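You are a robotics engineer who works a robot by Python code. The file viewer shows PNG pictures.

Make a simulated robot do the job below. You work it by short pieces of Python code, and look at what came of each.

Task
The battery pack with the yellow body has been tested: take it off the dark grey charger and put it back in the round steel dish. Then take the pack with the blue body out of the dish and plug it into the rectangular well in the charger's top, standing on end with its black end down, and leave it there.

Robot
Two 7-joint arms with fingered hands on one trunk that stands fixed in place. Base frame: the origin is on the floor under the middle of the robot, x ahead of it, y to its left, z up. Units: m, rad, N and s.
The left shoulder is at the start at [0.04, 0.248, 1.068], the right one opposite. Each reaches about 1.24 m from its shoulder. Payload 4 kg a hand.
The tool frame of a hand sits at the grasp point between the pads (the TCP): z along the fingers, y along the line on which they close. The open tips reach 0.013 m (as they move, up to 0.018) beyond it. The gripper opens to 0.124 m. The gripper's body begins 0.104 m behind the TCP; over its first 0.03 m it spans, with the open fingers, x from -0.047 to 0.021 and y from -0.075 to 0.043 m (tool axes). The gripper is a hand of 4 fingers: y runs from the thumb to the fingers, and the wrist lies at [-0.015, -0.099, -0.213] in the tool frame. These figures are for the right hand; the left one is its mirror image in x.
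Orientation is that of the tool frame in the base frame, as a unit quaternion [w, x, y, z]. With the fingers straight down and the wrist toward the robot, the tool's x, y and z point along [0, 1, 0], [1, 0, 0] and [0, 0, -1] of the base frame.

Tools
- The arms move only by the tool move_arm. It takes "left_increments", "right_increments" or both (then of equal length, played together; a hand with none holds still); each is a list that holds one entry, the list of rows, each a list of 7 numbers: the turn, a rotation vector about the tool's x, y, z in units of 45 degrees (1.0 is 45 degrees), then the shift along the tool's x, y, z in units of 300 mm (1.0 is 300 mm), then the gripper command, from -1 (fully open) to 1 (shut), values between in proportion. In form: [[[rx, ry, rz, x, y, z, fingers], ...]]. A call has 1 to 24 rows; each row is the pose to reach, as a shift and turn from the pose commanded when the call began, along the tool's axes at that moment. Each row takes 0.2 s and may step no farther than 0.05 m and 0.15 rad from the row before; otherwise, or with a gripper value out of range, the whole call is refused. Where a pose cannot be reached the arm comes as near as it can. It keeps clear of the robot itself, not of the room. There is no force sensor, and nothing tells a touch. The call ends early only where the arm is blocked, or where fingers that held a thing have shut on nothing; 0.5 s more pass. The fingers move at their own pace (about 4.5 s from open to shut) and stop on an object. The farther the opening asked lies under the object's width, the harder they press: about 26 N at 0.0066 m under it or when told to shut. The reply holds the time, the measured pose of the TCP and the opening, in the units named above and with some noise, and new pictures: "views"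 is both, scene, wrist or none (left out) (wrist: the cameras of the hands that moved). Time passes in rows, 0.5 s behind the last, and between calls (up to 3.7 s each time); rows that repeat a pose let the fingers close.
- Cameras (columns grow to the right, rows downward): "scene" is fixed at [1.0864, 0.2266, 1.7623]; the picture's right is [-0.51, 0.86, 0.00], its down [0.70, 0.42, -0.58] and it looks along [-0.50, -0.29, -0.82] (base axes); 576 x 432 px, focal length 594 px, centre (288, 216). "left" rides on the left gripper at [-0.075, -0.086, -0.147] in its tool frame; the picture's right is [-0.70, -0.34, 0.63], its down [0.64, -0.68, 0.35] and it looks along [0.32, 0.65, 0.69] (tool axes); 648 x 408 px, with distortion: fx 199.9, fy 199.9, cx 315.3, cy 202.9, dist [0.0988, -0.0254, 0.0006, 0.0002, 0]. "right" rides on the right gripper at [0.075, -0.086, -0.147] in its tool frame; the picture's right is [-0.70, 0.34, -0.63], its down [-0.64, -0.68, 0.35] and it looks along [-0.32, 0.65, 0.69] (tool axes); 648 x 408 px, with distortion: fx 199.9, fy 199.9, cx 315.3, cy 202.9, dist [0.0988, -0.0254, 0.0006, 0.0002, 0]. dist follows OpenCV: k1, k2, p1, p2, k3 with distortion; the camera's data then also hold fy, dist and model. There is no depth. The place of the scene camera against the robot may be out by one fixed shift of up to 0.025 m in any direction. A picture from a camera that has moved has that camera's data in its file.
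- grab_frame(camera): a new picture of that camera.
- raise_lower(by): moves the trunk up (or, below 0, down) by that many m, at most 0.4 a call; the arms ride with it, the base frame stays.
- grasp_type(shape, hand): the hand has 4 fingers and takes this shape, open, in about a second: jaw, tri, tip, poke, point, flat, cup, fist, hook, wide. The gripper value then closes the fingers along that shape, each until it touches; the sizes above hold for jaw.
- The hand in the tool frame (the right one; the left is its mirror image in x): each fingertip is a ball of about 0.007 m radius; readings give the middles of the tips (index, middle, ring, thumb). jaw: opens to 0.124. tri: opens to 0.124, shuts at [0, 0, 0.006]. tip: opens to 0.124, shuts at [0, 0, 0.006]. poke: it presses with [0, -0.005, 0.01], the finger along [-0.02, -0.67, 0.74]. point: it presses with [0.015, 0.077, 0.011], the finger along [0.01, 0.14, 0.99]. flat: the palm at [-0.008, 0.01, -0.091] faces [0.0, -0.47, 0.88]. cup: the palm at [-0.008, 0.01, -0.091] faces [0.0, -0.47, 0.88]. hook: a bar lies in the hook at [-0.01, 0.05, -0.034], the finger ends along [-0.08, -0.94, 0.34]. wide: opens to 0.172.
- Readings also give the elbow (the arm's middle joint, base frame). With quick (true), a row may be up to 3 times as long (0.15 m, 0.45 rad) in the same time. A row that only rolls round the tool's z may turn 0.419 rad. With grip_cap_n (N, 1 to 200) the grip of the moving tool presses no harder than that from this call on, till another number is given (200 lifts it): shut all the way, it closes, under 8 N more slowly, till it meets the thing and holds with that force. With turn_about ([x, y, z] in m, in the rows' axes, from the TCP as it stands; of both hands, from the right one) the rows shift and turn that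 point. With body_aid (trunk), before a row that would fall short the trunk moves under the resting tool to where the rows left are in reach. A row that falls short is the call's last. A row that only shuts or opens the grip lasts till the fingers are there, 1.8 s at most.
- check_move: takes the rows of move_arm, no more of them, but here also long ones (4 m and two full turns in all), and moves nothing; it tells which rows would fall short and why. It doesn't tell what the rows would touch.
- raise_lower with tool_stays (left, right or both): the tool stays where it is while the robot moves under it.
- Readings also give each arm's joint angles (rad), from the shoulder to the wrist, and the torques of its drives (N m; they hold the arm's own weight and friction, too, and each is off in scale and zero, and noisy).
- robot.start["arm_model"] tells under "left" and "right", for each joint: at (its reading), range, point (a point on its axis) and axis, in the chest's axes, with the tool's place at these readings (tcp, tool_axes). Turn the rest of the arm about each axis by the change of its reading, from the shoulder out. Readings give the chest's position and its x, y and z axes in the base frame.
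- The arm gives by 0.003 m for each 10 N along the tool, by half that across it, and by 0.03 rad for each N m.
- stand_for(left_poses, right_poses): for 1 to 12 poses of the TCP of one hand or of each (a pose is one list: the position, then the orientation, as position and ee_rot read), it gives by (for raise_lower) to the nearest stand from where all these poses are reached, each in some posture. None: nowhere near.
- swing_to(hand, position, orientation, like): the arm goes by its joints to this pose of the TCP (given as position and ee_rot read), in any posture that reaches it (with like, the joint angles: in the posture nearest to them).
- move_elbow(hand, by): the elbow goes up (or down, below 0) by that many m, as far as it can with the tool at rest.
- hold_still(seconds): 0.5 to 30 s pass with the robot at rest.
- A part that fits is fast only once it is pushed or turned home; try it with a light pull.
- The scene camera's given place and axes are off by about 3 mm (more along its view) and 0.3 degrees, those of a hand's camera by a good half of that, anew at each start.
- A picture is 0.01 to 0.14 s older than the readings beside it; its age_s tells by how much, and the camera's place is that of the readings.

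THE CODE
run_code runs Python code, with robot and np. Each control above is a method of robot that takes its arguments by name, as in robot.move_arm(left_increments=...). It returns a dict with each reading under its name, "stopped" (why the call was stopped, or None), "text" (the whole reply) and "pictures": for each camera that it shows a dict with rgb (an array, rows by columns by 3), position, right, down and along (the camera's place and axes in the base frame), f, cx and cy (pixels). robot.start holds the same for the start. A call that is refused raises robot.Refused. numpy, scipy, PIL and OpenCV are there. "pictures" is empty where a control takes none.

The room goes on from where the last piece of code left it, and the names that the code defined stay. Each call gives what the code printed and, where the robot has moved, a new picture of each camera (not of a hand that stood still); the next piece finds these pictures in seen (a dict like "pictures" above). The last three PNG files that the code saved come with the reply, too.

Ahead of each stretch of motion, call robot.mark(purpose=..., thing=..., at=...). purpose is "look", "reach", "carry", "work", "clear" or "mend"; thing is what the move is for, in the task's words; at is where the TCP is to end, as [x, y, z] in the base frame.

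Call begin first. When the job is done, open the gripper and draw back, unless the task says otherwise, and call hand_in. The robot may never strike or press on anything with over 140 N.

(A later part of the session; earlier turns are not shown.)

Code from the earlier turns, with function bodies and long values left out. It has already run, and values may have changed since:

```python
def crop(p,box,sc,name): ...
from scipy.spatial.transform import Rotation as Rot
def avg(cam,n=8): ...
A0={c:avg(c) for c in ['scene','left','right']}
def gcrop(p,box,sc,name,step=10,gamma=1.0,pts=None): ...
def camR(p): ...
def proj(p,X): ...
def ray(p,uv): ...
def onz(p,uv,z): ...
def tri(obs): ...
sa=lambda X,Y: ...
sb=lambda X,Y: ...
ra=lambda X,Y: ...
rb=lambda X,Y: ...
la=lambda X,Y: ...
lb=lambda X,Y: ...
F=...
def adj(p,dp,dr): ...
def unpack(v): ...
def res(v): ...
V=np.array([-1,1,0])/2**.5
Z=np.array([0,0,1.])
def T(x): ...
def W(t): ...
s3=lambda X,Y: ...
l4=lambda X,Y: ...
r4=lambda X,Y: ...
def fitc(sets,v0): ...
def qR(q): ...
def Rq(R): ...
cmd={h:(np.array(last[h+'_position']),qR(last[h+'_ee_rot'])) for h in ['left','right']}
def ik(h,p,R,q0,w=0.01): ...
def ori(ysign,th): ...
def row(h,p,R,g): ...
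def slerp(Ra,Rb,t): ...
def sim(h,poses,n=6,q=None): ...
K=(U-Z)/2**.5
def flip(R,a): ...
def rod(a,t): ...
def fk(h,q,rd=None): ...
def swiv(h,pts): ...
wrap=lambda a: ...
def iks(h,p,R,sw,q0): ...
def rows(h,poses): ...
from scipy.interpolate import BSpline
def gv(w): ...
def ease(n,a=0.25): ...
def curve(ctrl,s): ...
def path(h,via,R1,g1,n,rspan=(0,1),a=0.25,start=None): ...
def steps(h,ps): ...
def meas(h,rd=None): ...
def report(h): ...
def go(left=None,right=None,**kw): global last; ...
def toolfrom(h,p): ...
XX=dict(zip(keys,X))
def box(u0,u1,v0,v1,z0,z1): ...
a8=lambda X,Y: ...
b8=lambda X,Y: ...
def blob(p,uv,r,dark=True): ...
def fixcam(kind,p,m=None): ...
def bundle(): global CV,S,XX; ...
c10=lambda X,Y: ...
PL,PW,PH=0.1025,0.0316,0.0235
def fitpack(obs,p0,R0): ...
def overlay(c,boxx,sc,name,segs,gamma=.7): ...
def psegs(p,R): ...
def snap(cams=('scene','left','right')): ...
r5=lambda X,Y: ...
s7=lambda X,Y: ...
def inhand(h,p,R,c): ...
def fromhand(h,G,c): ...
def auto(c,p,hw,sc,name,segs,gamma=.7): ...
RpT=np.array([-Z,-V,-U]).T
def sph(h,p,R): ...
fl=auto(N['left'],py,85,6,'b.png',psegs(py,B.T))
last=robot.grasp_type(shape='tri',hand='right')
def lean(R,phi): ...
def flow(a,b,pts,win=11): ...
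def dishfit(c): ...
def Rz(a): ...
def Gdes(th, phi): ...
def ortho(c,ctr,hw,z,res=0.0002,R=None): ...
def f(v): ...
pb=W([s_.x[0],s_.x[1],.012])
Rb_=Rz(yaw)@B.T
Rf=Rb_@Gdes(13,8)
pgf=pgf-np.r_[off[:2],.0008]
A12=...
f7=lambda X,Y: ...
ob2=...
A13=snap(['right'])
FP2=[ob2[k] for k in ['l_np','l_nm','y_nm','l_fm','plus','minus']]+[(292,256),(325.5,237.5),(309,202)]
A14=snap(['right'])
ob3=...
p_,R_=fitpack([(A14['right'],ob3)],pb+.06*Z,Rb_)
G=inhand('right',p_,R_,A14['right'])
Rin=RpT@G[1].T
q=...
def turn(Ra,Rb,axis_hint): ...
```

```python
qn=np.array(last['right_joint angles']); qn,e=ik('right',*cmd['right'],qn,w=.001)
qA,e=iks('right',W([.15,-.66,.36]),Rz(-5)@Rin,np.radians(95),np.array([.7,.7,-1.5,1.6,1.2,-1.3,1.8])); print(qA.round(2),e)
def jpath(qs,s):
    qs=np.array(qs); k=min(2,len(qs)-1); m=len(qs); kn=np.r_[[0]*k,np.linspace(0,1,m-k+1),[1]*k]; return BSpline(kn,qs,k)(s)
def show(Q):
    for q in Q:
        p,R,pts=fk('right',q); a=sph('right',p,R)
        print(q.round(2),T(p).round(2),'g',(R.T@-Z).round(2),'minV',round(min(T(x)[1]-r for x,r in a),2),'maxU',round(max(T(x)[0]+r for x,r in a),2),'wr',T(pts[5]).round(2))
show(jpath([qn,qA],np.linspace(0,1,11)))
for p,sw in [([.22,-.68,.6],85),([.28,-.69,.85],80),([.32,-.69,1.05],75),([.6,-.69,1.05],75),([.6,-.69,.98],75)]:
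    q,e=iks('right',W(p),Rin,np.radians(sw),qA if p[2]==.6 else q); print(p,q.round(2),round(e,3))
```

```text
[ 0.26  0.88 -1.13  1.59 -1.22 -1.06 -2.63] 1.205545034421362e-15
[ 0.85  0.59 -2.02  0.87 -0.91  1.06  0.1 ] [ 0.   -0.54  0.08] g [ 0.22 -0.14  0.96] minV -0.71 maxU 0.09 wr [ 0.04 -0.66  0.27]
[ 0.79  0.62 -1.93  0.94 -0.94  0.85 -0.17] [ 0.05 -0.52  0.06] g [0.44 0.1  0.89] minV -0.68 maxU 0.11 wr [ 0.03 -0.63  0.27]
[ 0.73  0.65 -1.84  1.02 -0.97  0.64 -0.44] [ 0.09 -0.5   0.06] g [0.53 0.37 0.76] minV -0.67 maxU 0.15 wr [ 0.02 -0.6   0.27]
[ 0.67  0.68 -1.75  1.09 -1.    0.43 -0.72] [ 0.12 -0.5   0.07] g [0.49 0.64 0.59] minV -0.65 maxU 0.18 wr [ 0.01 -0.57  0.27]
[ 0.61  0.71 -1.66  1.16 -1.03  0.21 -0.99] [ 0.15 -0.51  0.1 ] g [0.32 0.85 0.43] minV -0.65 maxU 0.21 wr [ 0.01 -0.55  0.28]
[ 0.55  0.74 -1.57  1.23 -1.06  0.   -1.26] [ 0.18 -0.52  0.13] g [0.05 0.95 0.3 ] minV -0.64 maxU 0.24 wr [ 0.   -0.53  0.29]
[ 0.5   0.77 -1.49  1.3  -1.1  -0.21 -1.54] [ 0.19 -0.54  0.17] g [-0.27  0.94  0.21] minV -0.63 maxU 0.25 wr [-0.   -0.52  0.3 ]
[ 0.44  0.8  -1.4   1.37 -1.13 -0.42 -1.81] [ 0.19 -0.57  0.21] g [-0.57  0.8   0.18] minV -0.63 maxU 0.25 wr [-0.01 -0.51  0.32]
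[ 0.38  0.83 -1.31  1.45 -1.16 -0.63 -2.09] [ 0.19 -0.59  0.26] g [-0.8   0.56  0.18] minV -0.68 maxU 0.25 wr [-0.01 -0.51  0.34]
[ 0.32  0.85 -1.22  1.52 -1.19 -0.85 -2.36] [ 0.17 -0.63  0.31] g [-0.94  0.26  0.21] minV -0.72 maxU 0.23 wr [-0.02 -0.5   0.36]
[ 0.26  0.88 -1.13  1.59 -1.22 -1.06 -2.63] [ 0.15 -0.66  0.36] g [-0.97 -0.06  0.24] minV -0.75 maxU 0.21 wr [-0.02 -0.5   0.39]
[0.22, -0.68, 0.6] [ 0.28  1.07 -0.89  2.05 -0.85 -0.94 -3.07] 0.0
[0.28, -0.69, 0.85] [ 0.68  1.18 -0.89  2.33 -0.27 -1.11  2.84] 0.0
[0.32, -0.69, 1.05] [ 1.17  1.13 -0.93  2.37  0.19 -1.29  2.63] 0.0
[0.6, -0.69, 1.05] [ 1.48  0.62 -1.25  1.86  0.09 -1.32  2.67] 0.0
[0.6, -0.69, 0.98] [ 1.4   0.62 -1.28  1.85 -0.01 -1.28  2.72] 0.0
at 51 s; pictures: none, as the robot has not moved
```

```python
qA,e=iks('right',W([.19,-.63,.38]),Rz(10)@Rin,np.radians(130),qA); print(qA.round(2),e)
q=qA; rest=[]
for p,yw,sw in [([.26,-.63,.65],12,132),([.30,-.63,.9],12,132),([.33,-.64,1.05],10,132),([.45,-.67,1.07],5,132),([.6,-.69,1.05],0,132),([.6,-.69,.975],0,132)]:
    q,e=iks('right',W(p),Rz(yw)@Rin,np.radians(sw),q); print(p,q.round(2),round(e,3)); rest.append((W(p),Rz(yw)@Rin))
qm=(qn+qA)/2; qm[:4]=qn[:4]+(qA-qn)[:4]*.8
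s=ease(24,.08); Q=jpath([qn,qm,qA],s); show(Q[1::2])
psA=[(*fk('right',q)[:2],1.0) for q in Q]; print(steps('right',psA))
sim('right',[x[:2] for x in psA[2::3]]+rest,n=6)
print(robot.check_move(right_increments=rows('right',psA))['text'])
probe=[(W([.6,-.69,.975]),Rot.from_rotvec(-V*.3).as_matrix()@Rin,1.0)]
print(robot.check_move(right_increments=rows('right',psA[1::2]+[(p,R,1.0) for p,R in rest]+probe))['text'])
```

```text
[ 0.97  0.89 -2.11  1.61 -1.08 -1.27 -2.39] 1.2633926705964413e-15
[0.26, -0.63, 0.65] [ 1.74  0.93 -2.61  2.14 -0.74 -1.33 -2.54] 0.0
[0.3, -0.63, 0.9] [ 2.43  0.86 -2.84  2.41 -0.35 -1.2  -2.57] 0.0
[0.33, -0.64, 1.05] [ 2.77  0.79 -2.81  2.41 -0.   -1.02 -2.62] 0.0
[0.45, -0.67, 1.07] [ 2.56  0.64 -2.55  2.18  0.22 -1.07 -2.7 ] 0.0
[0.6, -0.69, 1.05] [ 2.33  0.43 -2.36  1.86  0.37 -1.12 -2.77] 0.0
[0.6, -0.69, 0.975] [ 2.23  0.41 -2.39  1.85  0.27 -1.18 -2.7 ] 0.0
[ 0.86  0.61 -2.03  0.93 -0.92  0.94 -0.03] [ 0.02 -0.54  0.08] g [ 0.33 -0.02  0.94] minV -0.7 maxU 0.09 wr [ 0.04 -0.65  0.28]
[ 0.87  0.66 -2.04  1.03 -0.93  0.73 -0.25] [ 0.06 -0.54  0.08] g [0.45 0.22 0.87] minV -0.7 maxU 0.12 wr [ 0.03 -0.64  0.29]
[ 0.89  0.69 -2.05  1.12 -0.95  0.52 -0.47] [ 0.09 -0.55  0.09] g [0.47 0.47 0.75] minV -0.7 maxU 0.15 wr [ 0.02 -0.62  0.31]
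[ 0.9   0.73 -2.06  1.21 -0.96  0.32 -0.7 ] [ 0.12 -0.55  0.12] g [0.39 0.69 0.61] minV -0.7 maxU 0.18 wr [ 0.02 -0.61  0.32]
[ 0.91  0.76 -2.07  1.28 -0.98  0.11 -0.92] [ 0.15 -0.56  0.15] g [0.22 0.85 0.48] minV -0.69 maxU 0.21 wr [ 0.01 -0.59  0.34]
[ 0.92  0.79 -2.08  1.36 -0.99 -0.1  -1.15] [ 0.17 -0.56  0.18] g [-0.01  0.93  0.37] minV -0.68 maxU 0.23 wr [ 0.   -0.58  0.35]
[ 0.93  0.81 -2.08  1.42 -1.01 -0.31 -1.37] [ 0.18 -0.57  0.22] g [-0.27  0.92  0.28] minV -0.66 maxU 0.24 wr [-0.   -0.57  0.36]
[ 0.94  0.83 -2.09  1.47 -1.02 -0.52 -1.6 ] [ 0.19 -0.58  0.25] g [-0.53  0.82  0.24] minV -0.65 maxU 0.25 wr [-0.01 -0.55  0.38]
[ 0.95  0.85 -2.1   1.52 -1.04 -0.73 -1.82] [ 0.2  -0.59  0.29] g [-0.75  0.63  0.22] minV -0.68 maxU 0.26 wr [-0.01 -0.54  0.39]
[ 0.96  0.87 -2.1   1.56 -1.05 -0.94 -2.04] [ 0.2  -0.6   0.32] g [-0.9   0.38  0.22] minV -0.7 maxU 0.26 wr [-0.01 -0.54  0.4 ]
[ 0.96  0.88 -2.11  1.6  -1.07 -1.15 -2.27] [ 0.19 -0.62  0.36] g [-0.97  0.1   0.24] minV -0.72 maxU 0.25 wr [-0.02 -0.53  0.41]
[ 0.97  0.89 -2.11  1.61 -1.08 -1.27 -2.39] [ 0.19 -0.63  0.38] g [-0.97 -0.06  0.24] minV -0.73 maxU 0.25 wr [-0.02 -0.52  0.41]
(np.float64(0.020074249696741014), 0.15743708460249825)
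[ 0.84  0.65 -1.97  0.98 -0.98  0.86 -0.12] 0.0 elb [-0.16 -0.59  0.73] wr [ 0.03 -0.65  0.29]
[ 0.81  0.72 -1.9   1.12 -1.1   0.58 -0.41] 0.0 elb [-0.19 -0.6   0.74] wr [ 0.02 -0.62  0.31]
[ 0.8   0.78 -1.86  1.25 -1.26  0.3  -0.64] 0.0 elb [-0.22 -0.61  0.75] wr [ 0.01 -0.6   0.33]
[ 1.05  0.72 -2.32  1.35 -1.2  -0.22 -0.79] 0.0 elb [-0.16 -0.65  0.8 ] wr [ 0.   -0.58  0.35]
[ 1.14  0.7  -2.46  1.45 -1.   -0.59 -1.26] 0.0 elb [-0.14 -0.66  0.82] wr [-0.   -0.56  0.37]
[ 1.17  0.72 -2.49  1.52 -0.93 -0.92 -1.65] 0.0 elb [-0.14 -0.67  0.83] wr [-0.01 -0.54  0.39]
[ 1.18  0.74 -2.49  1.58 -0.91 -1.23 -2.02] 0.0 elb [-0.15 -0.67  0.84] wr [-0.02 -0.53  0.4 ]
[ 1.19  0.76 -2.48  1.61 -0.91 -1.45 -2.27] 0.0 elb [-0.16 -0.67  0.85] wr [-0.02 -0.52  0.41]
[ 1.67  0.99 -2.51  2.14 -0.76 -1.28 -2.6 ] 0.0 elb [-0.23 -0.72  1.03] wr [ 0.05 -0.53  0.68]
[ 2.16  1.14 -2.45  2.41 -0.3  -1.1  -2.91] 0.0 elb [-0.31 -0.69  1.15] wr [ 0.09 -0.53  0.93]
[ 2.52  1.06 -2.47  2.41  0.1  -1.04 -3.  ] 0.0 elb [-0.31 -0.66  1.25] wr [ 0.12 -0.53  1.08]
[ 2.42  0.78 -2.35  2.18  0.24 -1.12 -2.91] 0.0 elb [-0.17 -0.67  1.3 ] wr [ 0.25 -0.55  1.1 ]
[ 2.26  0.49 -2.26  1.86  0.34 -1.15 -2.87] 0.0 elb [-0.01 -0.65  1.3 ] wr [ 0.41 -0.55  1.08]
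[ 2.16  0.47 -2.29  1.85  0.24 -1.2  -2.79] 0.0 elb [ 0.02 -0.66  1.25] wr [ 0.41 -0.55  1.  ]
every row is in reach
right fingertips at the last pose, as now bent (base frame): [[0.6, -0.323, 0.388], [0.598, -0.327, 0.372], [0.516, -0.365, 0.375], [0.569, -0.289, 0.376]]
every row is in reach
right fingertips at the last pose, as now bent (base frame): [[0.928, -0.082, 0.984], [0.929, -0.081, 0.967], [0.844, -0.103, 0.947], [0.906, -0.04, 0.975]]
at 51 s; pictures: scene
```

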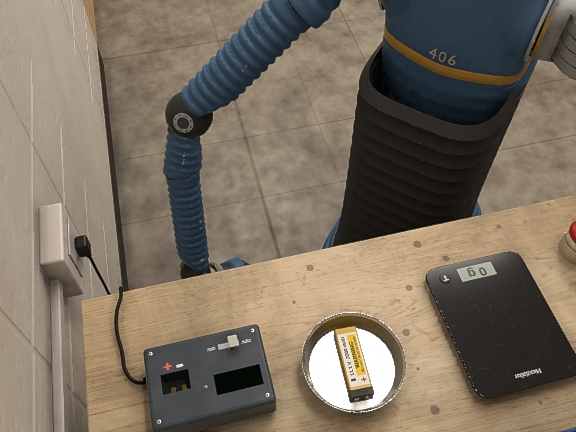

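```python
s=ease(22,.2)*.72; Q=jpath([qn,qm,qA],s); psA=[(*fk('right',q)[:2],1.0) for q in Q]; print(steps('right',psA))
robot.mark(purpose='mend',thing='the pack with the blue body',at=[float(x) for x in W([.33,-.64,1.05])])
go(right=psA)
A15=snap(['right'])
FP3=[ob3[k] for k in ['l_np','l_nm','y_nm','l_fm','plus','minus']]+[(294,254),(326,237),(309,202)]
print(np.array(flow(A14['right'],A15['right'],FP3)))
overlay(A15['right'],(225,175,375,325),7,'a.png',psegs(*fromhand('right',G,A15['right'])),gamma=.6)
```

```text
(np.float64(0.01785137749478457), 0.13912480727362192)
t 55.9 stopped None chest [0.005, -0.0008, 1.0735]
right T [ 0.1957 -0.5841  0.2688] err mm [-0.4 -0.5  0.2] rot err [-0.0006  0.003  -0.0017] gap 0.0343
  q [0.977, 0.841, -2.138, 1.513, -1.012, -0.642, -1.691] elbow [-0.22  -0.646  0.807]
  tau [18.21, 15.81, 7.35, 4.14, -0.08, -0.86, -0.21]
  tips [[0.0096, 0.0231, 0.0058], [-0.0079, 0.0226, 0.0062], [-0.0242, -0.0066, -0.0792], [0.0003, -0.0247, 0.0079]]
  tipsT [[0.2032, -0.6053, 0.2564], [0.1983, -0.5924, 0.2457], [0.1131, -0.5783, 0.2765], [0.2042, -0.5662, 0.2855]]
[[ -0.62  -0.72]
 [  0.21  -2.33]
 [ -0.5   -1.31]
 [  0.04  -0.66]
 [  2.8  -20.97]
 [  0.05  -0.7 ]
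 [ -0.44  -1.96]
 [  0.51  -2.46]
 [ -1.74   0.87]]
at 56 s; pictures: scene, right, a.png
```

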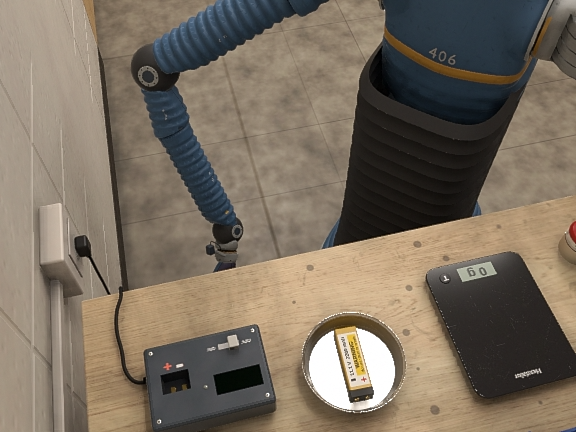

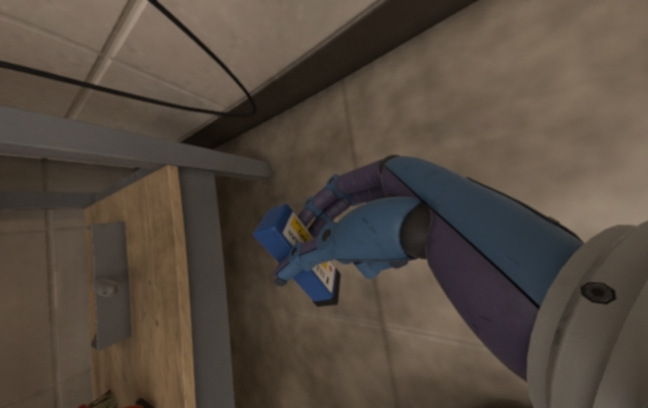

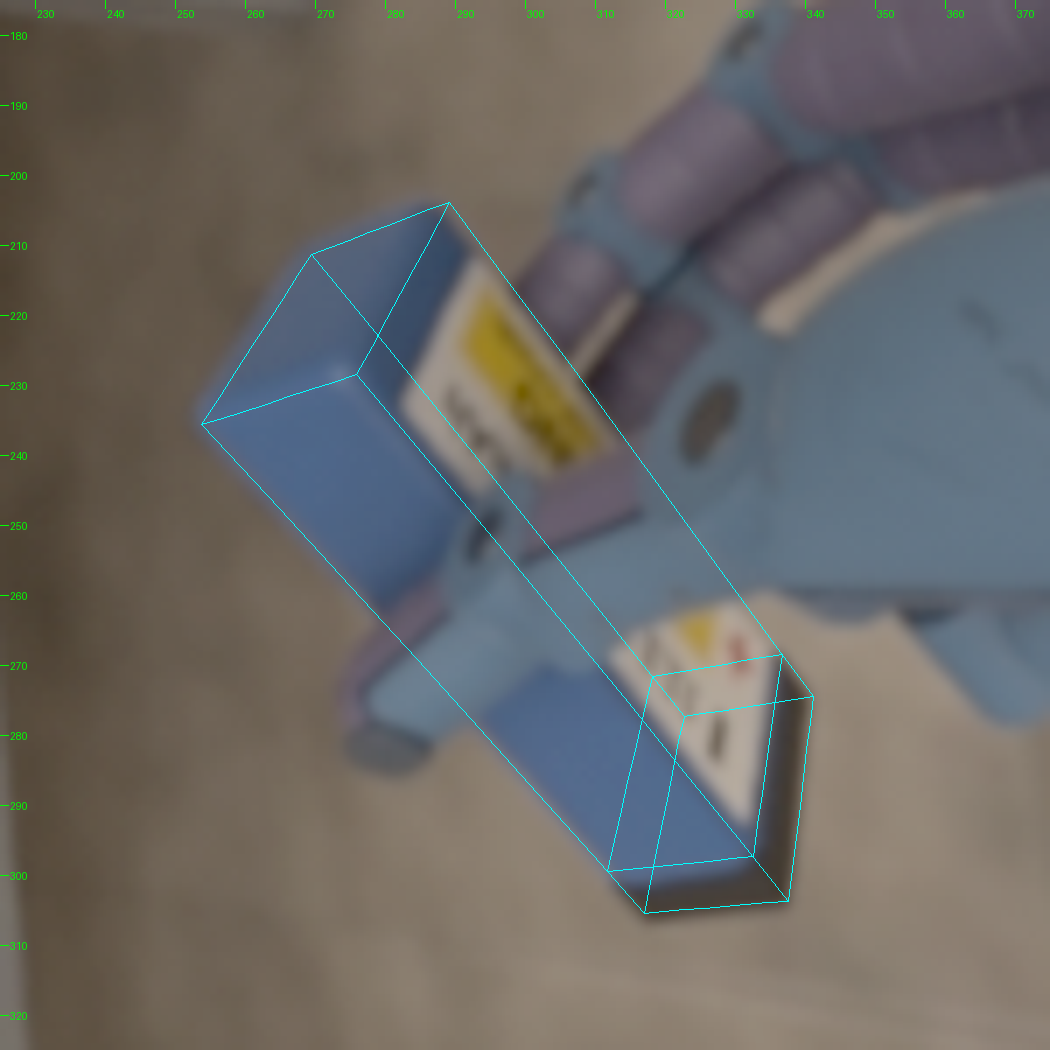

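```python
pw=W([.38,-.655,1.065]); Rw=Rz(12)@Rin
psB=path('right',[W([.21,-.63,.42]),W([.29,-.63,.8]),W([.31,-.635,1.05]),pw],Rw,1.0,24,rspan=(0,.4),a=.24); print(steps('right',psB)); print([T(p[0]).round(2).tolist() for p in psB[12:]])
ck=robot.check_move(right_increments=rows('right',psB))['text']; print(ck)
if ck.startswith('every') and steps('right',psB)[0]<.05:
    robot.mark(purpose='mend',thing='the pack with the blue body',at=[float(x) for x in pw])
    go(right=psB)
    A16=snap()
    print(np.array(flow(A15['right'],A16['right'],FP3)))
    pp,pR=fromhand('right',G,A16['right'])
    overlay(A16['right'],(225,175,375,325),7,'a.png',psegs(pp,pR),gamma=.6)
    fs=auto(A16['scene'],pp,45,11,'b.png',psegs(pp,pR))
```

```text
(np.float64(0.04491722985782463), 0.12024299824565532)
[[0.27, -0.63, 0.73], [0.28, -0.63, 0.77], [0.29, -0.63, 0.81], [0.29, -0.63, 0.86], [0.3, -0.63, 0.9], [0.3, -0.63, 0.95], [0.31, -0.64, 0.99], [0.33, -0.64, 1.02], [0.34, -0.64, 1.05], [0.36, -0.65, 1.06], [0.37, -0.65, 1.06], [0.38, -0.65, 1.06]]
every row is in reach
right fingertips at the last pose, as now bent (base frame): [[0.752, -0.206, 1.074], [0.751, -0.209, 1.058], [0.67, -0.251, 1.061], [0.72, -0.173, 1.062]]
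t 61.9 stopped None chest [0.0053, -0.0007, 1.0733]
right T [ 0.3792 -0.6549  1.0645] err mm [-0.8  0.1 -0.5] rot err [ 0.0005  0.     -0.0015] gap 0.0309
  q [2.485, 0.986, -2.393, 2.32, 0.138, -0.983, -2.997] elbow [-0.273 -0.675  1.265]
  tau [23.25, -16.97, 14.49, -3.42, -1.11, -0.49, -0.17]
  tips [[0.0084, 0.0231, 0.0063], [-0.009, 0.0233, 0.0065], [-0.0242, -0.0066, -0.0792], [-0.001, -0.024, 0.0079]]
  tipsT [[0.3876, -0.6774, 1.0726], [0.3837, -0.6788, 1.0557], [0.2964, -0.6499, 1.0595], [0.3862, -0.631, 1.0601]]
[[ 0.43  0.96]
 [ 0.61  0.34]
 [ 0.55  0.44]
 [ 1.17 -0.3 ]
 [ 0.7  -0.19]
 [ 1.1  -0.16]
 [ 1.63 -0.62]
 [ 1.43 -1.59]
 [ 0.65  0.64]]
b.png (124, 163, 214, 253) 11
at 62 s; pictures: scene, right, a.png, b.png
```

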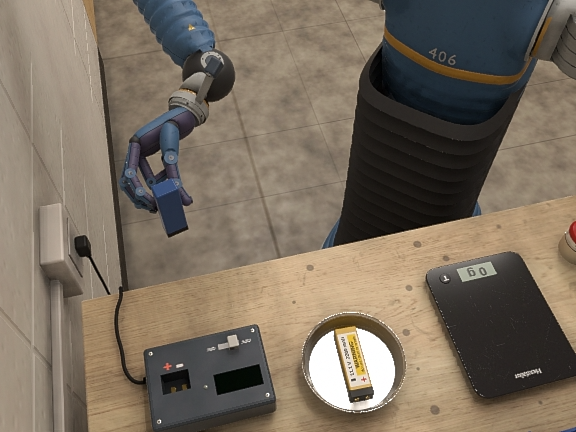

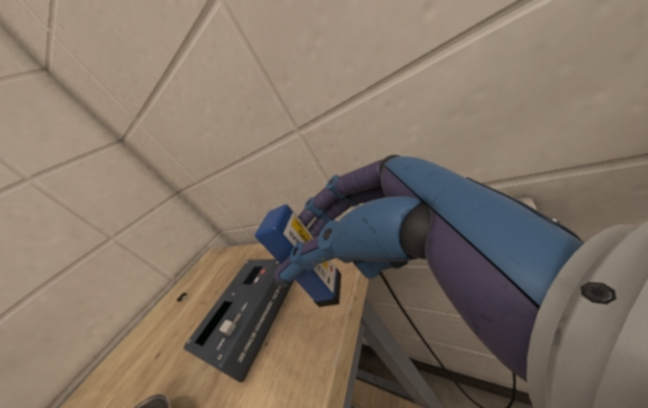

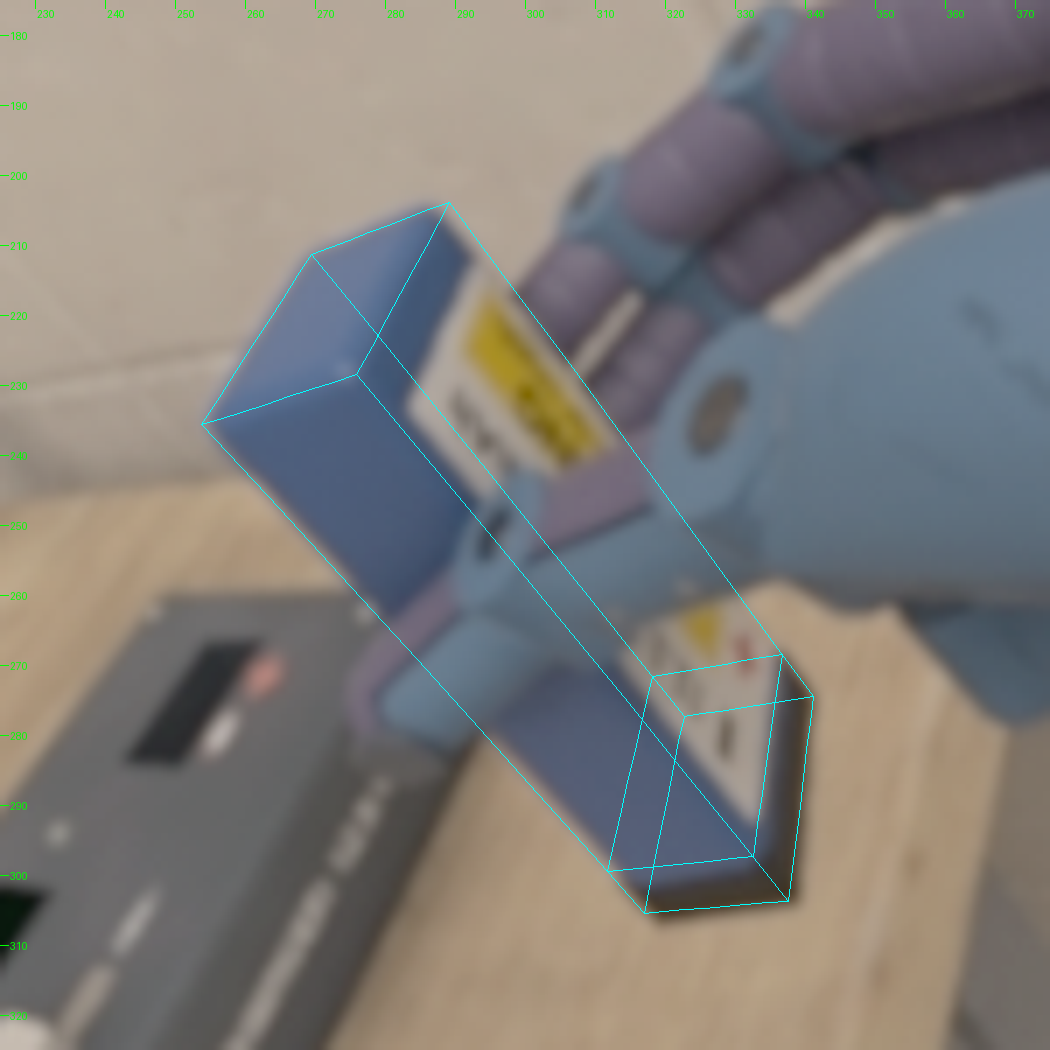

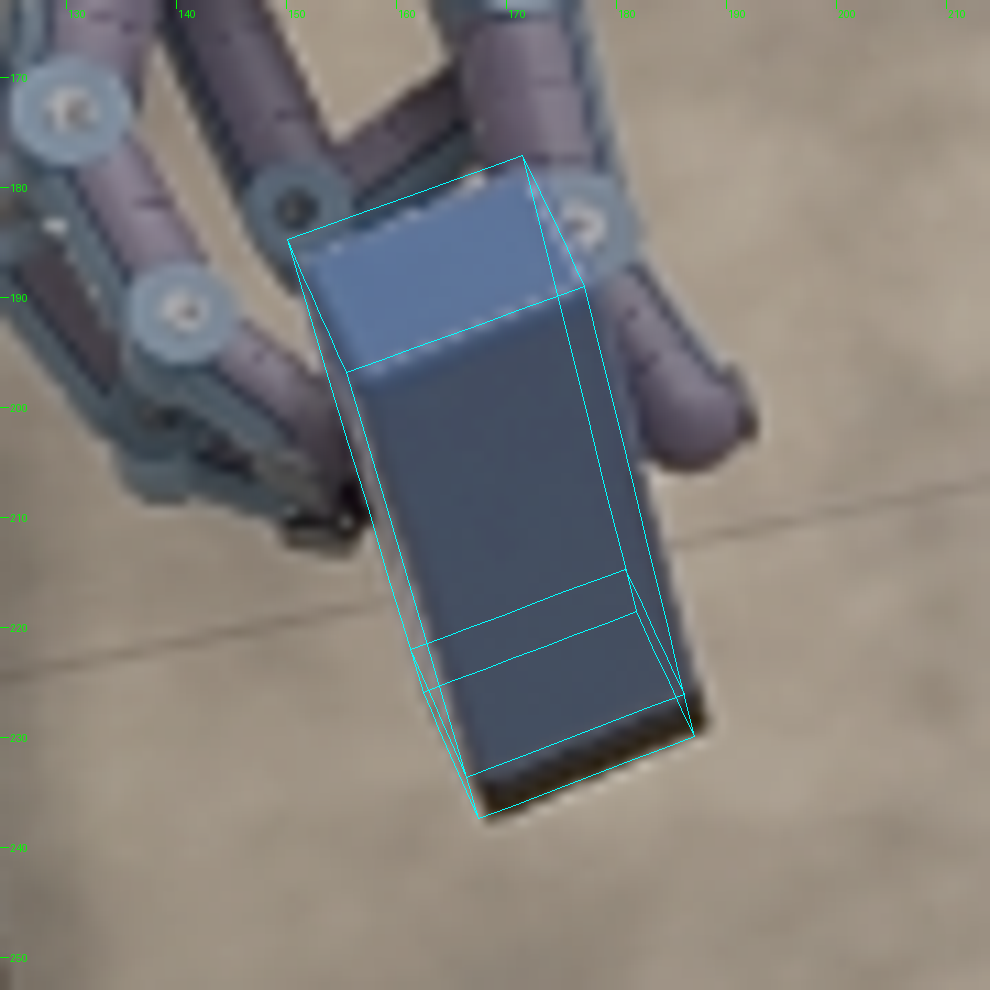

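```python
ob4={k:f7(*q) for k,q in dict(l_np=(481,254),l_nm=(405,400),y_np=(494,289),y_nm=(462,350),l_fm=(756,828),plus=(743,655),minus=(726,739),fmb=(656,924),fmt=(793,908),fpt=(813,686),nmb=(203,419)).items()}
os4={k:fs(*q) for k,q in dict(fpb=(487,825),fmb=(712,727),npb=(366,388),nmb=(600,290),npt=(297,256),nmt=(530,161)).items()}
p_,R_=fitpack([(A16['right'],ob4),(A16['scene'],os4)],pp,pR); print(T(p_-pp),np.degrees(T(Rot.from_matrix(R_@pR.T).as_rotvec())))
G=inhand('right',p_,R_,A16['right'])
print('tips in pack',[(G[1].T@(t-G[0])).round(4) for t in np.array(last['right_fingertips'])])
WC=np.mean([T(XX[k]) for k in XX if k.startswith('well')],0); print(WC)
def toolfor(zb,du=0,dv=0):
    R=RpT@G[1].T; return W([WC[0]+du,WC[1]+dv,WC[2]+zb+PL/2])-R@G[0],R
ph,Rin=toolfor(.013)
psC=path('right',[W([.5,-.68,1.072]),ph+.04*Z,ph],Rin,1.0,12,rspan=(0,.8),a=.35); print(steps('right',psC),[T(p[0]).round(3).tolist() for p in psC[5:]])
ck=robot.check_move(right_increments=rows('right',psC+[(*toolfor(-.04),1.0)]))['text']; print(ck)
wsegs=[(XX[a],XX[b]) for a,b in [('well_nearR','well_farR'),('well_farR','well_farL'),('well_farL','well_nearL'),('well_nearL','well_nearR')]]
def look(g=.6):
    global fs,fl,pp,pR
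    A=snap(); pp,pR=fromhand('right',G,A['right'])
    overlay(A['right'],(235,190,385,340),7,'a.png',psegs(pp,pR)+wsegs,gamma=g)
    overlay(A['scene'],(130,315,220,405),11,'b.png',psegs(pp,pR)+wsegs,gamma=g)
    overlay(A['left'],(500,0,620,70),9,'c.png',psegs(pp,pR)+wsegs,gamma=g)
    return A
if ck.startswith('every'):
    robot.mark(purpose='carry',thing='the pack with the blue body',at=[float(x) for x in toolfor(-.028)[0]])
    go(right=psC); A17=look(); print(np.array(flow(A16['right'],A17['right'],FP3)))
```

```text
rms 0.82
[-0.0001  0.0001 -0.0002] [0.4202 0.8957 2.8946]
tips in pack [array([-0.0238,  0.0202,  0.0053]), array([-0.0069,  0.0207,  0.0092]), array([-0.0091, -0.0295,  0.0863]), array([-0.0109, -0.0248, -0.0054])]
[ 0.6087 -0.6944  0.9509]
(np.float64(0.030164872041087372), 0.03967047796465864) [[0.502, -0.678, 1.071], [0.531, -0.683, 1.071], [0.561, -0.687, 1.071], [0.586, -0.689, 1.062], [0.598, -0.69, 1.048], [0.601, -0.691, 1.036], [0.601, -0.691, 1.031]]
every row is in reach
right fingertips at the last pose, as now bent (base frame): [[0.931, -0.08, 0.986], [0.929, -0.083, 0.97], [0.84, -0.102, 0.972], [0.907, -0.041, 0.974]]
t 65.3 stopped None chest [0.0079, 0.0012, 1.0723]
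right T [ 0.6006 -0.6913  1.0308] err mm [-0.5 -0.5  0.3] rot err [-0.0002  0.0002 -0.0069] gap 0.0313
  q [2.238, 0.473, -2.253, 1.869, 0.337, -1.243, -2.843] elbow [ 0.001 -0.652  1.283]
  tau [35.72, -3.78, 14.8, -4.76, -1.36, -0.5, -0.02]
  tips [[0.0087, 0.0231, 0.0064], [-0.009, 0.0233, 0.0065], [-0.0242, -0.0066, -0.0792], [-0.0004, -0.0239, 0.0082]]
  tipsT [[0.6029, -0.7151, 1.0395], [0.5988, -0.7156, 1.0223], [0.5221, -0.6648, 1.0245], [0.6142, -0.6703, 1.0269]]
[[-0.55 -0.58]
 [-0.83 -0.48]
 [-0.6  -0.65]
 [ 1.15  1.98]
 [-0.08  0.12]
 [-0.68  0.01]
 [-0.88 -0.55]
 [-0.46 -0.58]
 [-0.66 -0.61]]
at 65 s; pictures: scene, right, a.png, b.png, c.png
```

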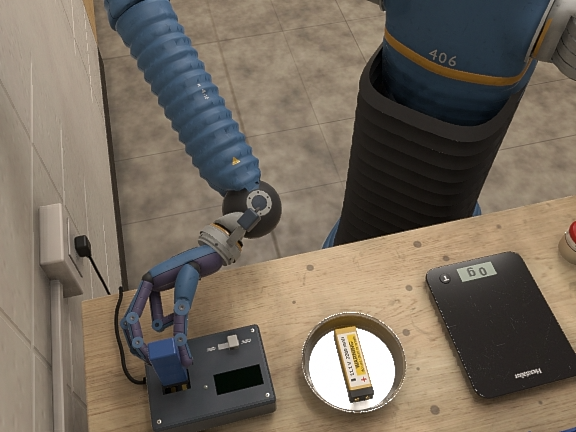

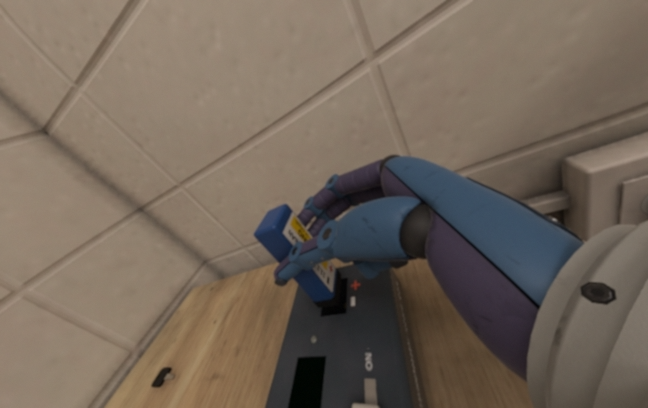

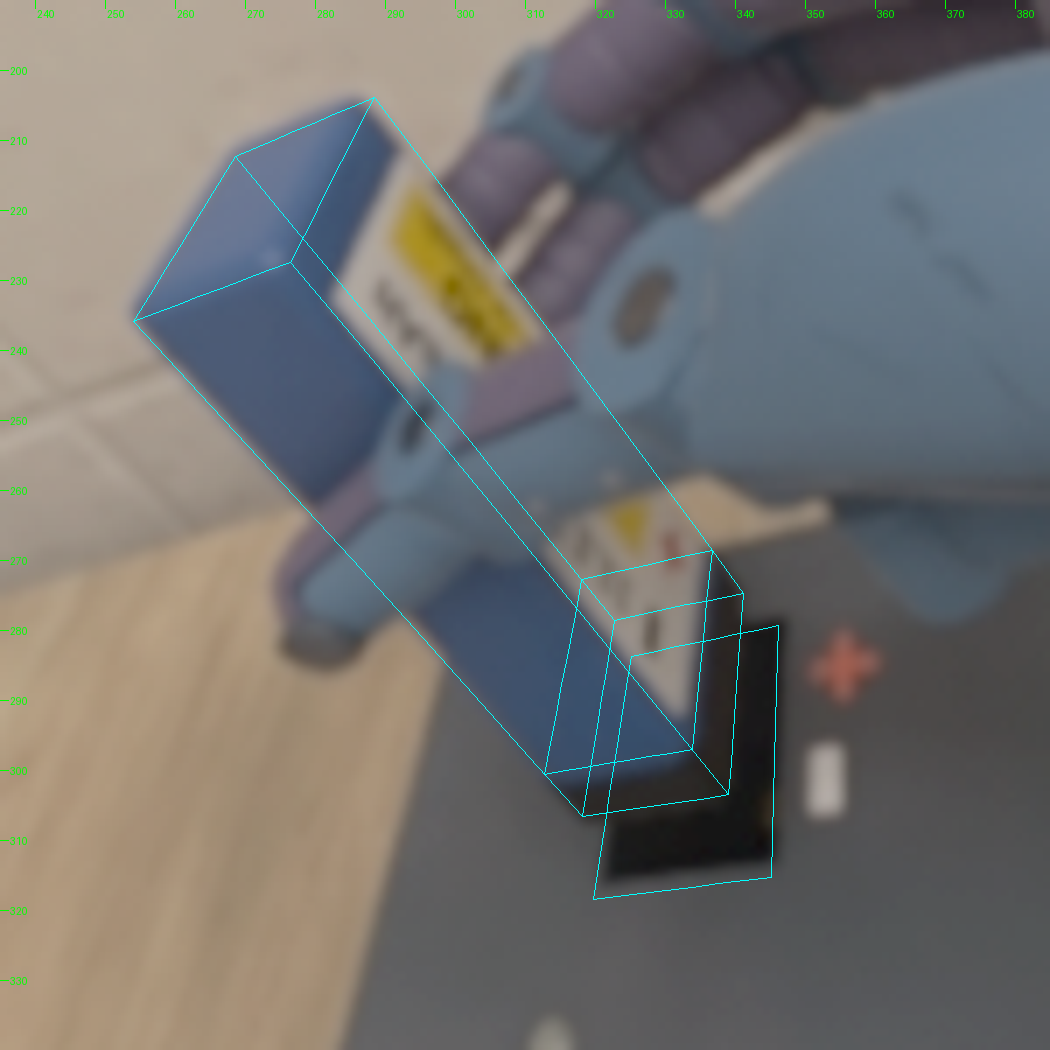

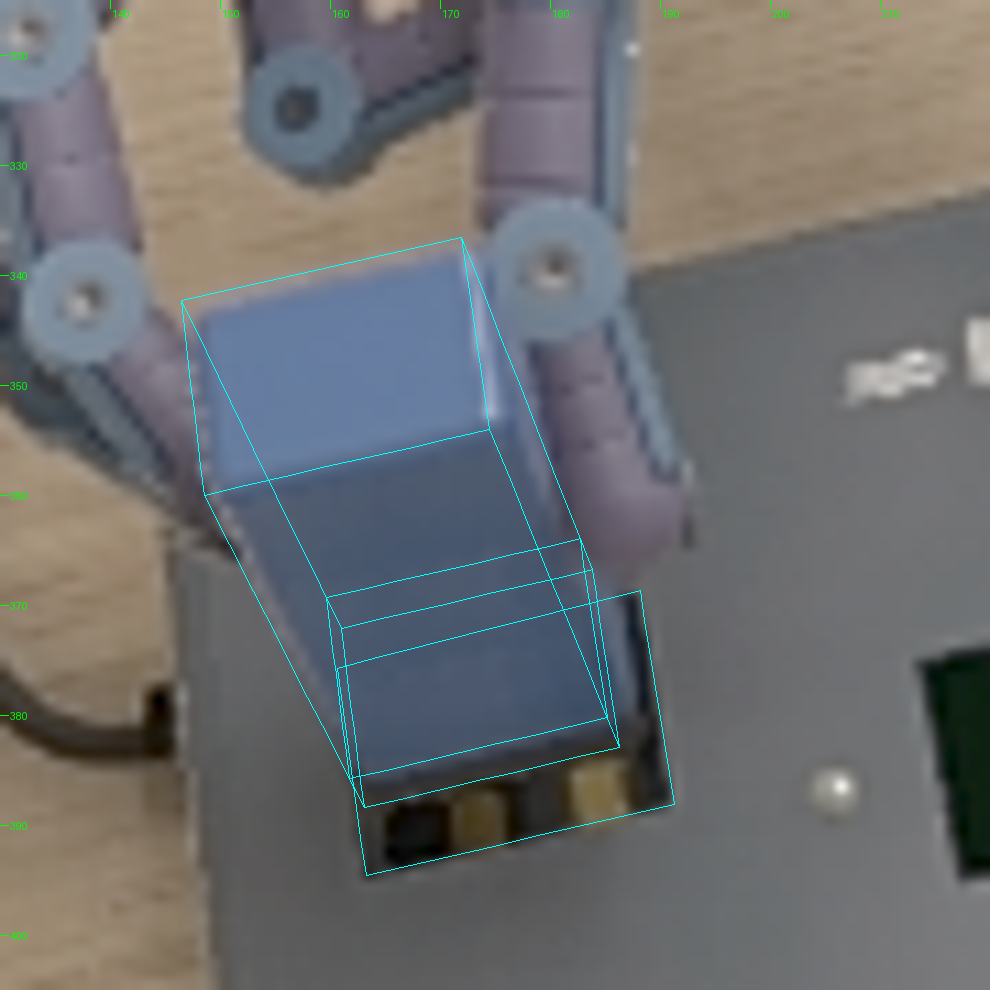

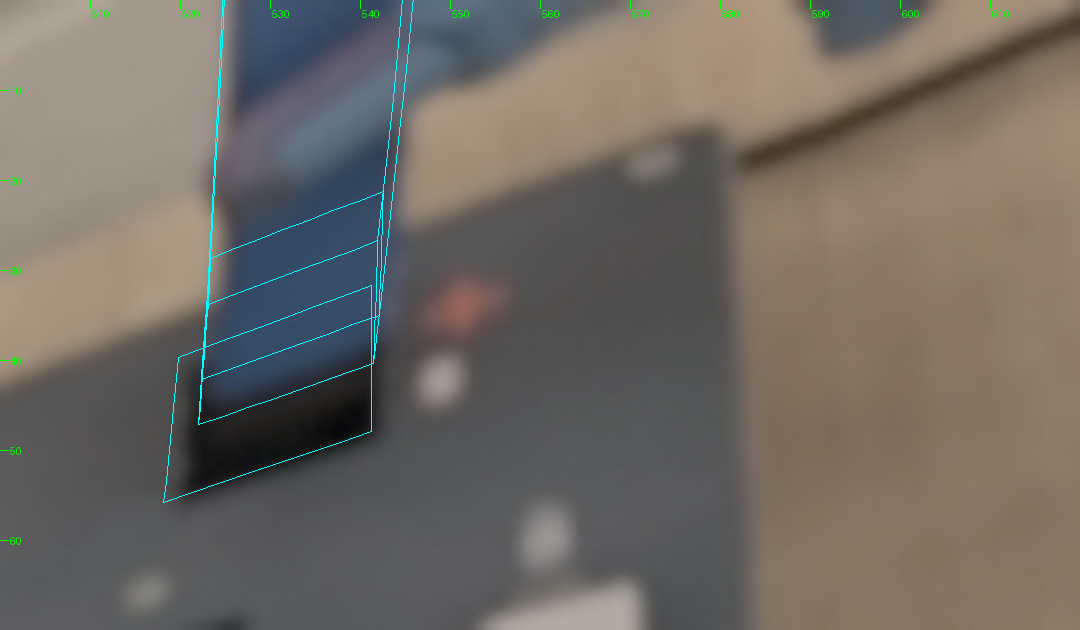

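```python
B17={c:fixcam(c,avg(c,24)) for c in ['scene','left','right']}
def stretch(c,lo,hi):
    q=dict(c); q['rgb']=np.clip((c['rgb'].astype(float)-lo)/(hi-lo)*255,0,255).astype(np.uint8); return q
gcrop(stretch(B17['right'],0,90),(300,258,370,328),15,'a.png',gamma=.55)
gcrop(stretch(B17['scene'],0,120),(140,330,210,400),15,'b.png',gamma=.7)
gcrop(stretch(B17['left'],0,110),(500,0,570,70),15,'c.png',gamma=.55)
for k in ['scr_nearL','scr_farL','scr_farR','scr_nearR']:
    print(k,[np.round(np.array(blob(B17[c],F[k][c],4,False))-blob(A0[c],F[k][c],4,False),2) for c in ('scene','left')],proj(B17['left'],XX[k])[0]-F[k]['left'],proj(B17['right'],XX[k])[0])
```

```text
scr_nearL [array([0.14, 0.04]), array([-0.09,  0.12])] [-1.6859 -0.8783] [403.685  530.7305]
scr_farL [array([ 0.01, -0.01]), array([-0.07,  0.04])] [-1.1364 -0.7017] [250.9552 488.7879]
scr_farR [array([0.15, 0.1 ]), array([-0.27,  1.84])] [-0.9542 -1.0856] [302.5026 281.4852]
scr_nearR [array([-4.83, -4.55]), array([-0.8 , -0.65])] [-1.3563 -1.0131] [376.1123 265.487 ]
at 65 s; pictures: a.png, b.png, c.png
```

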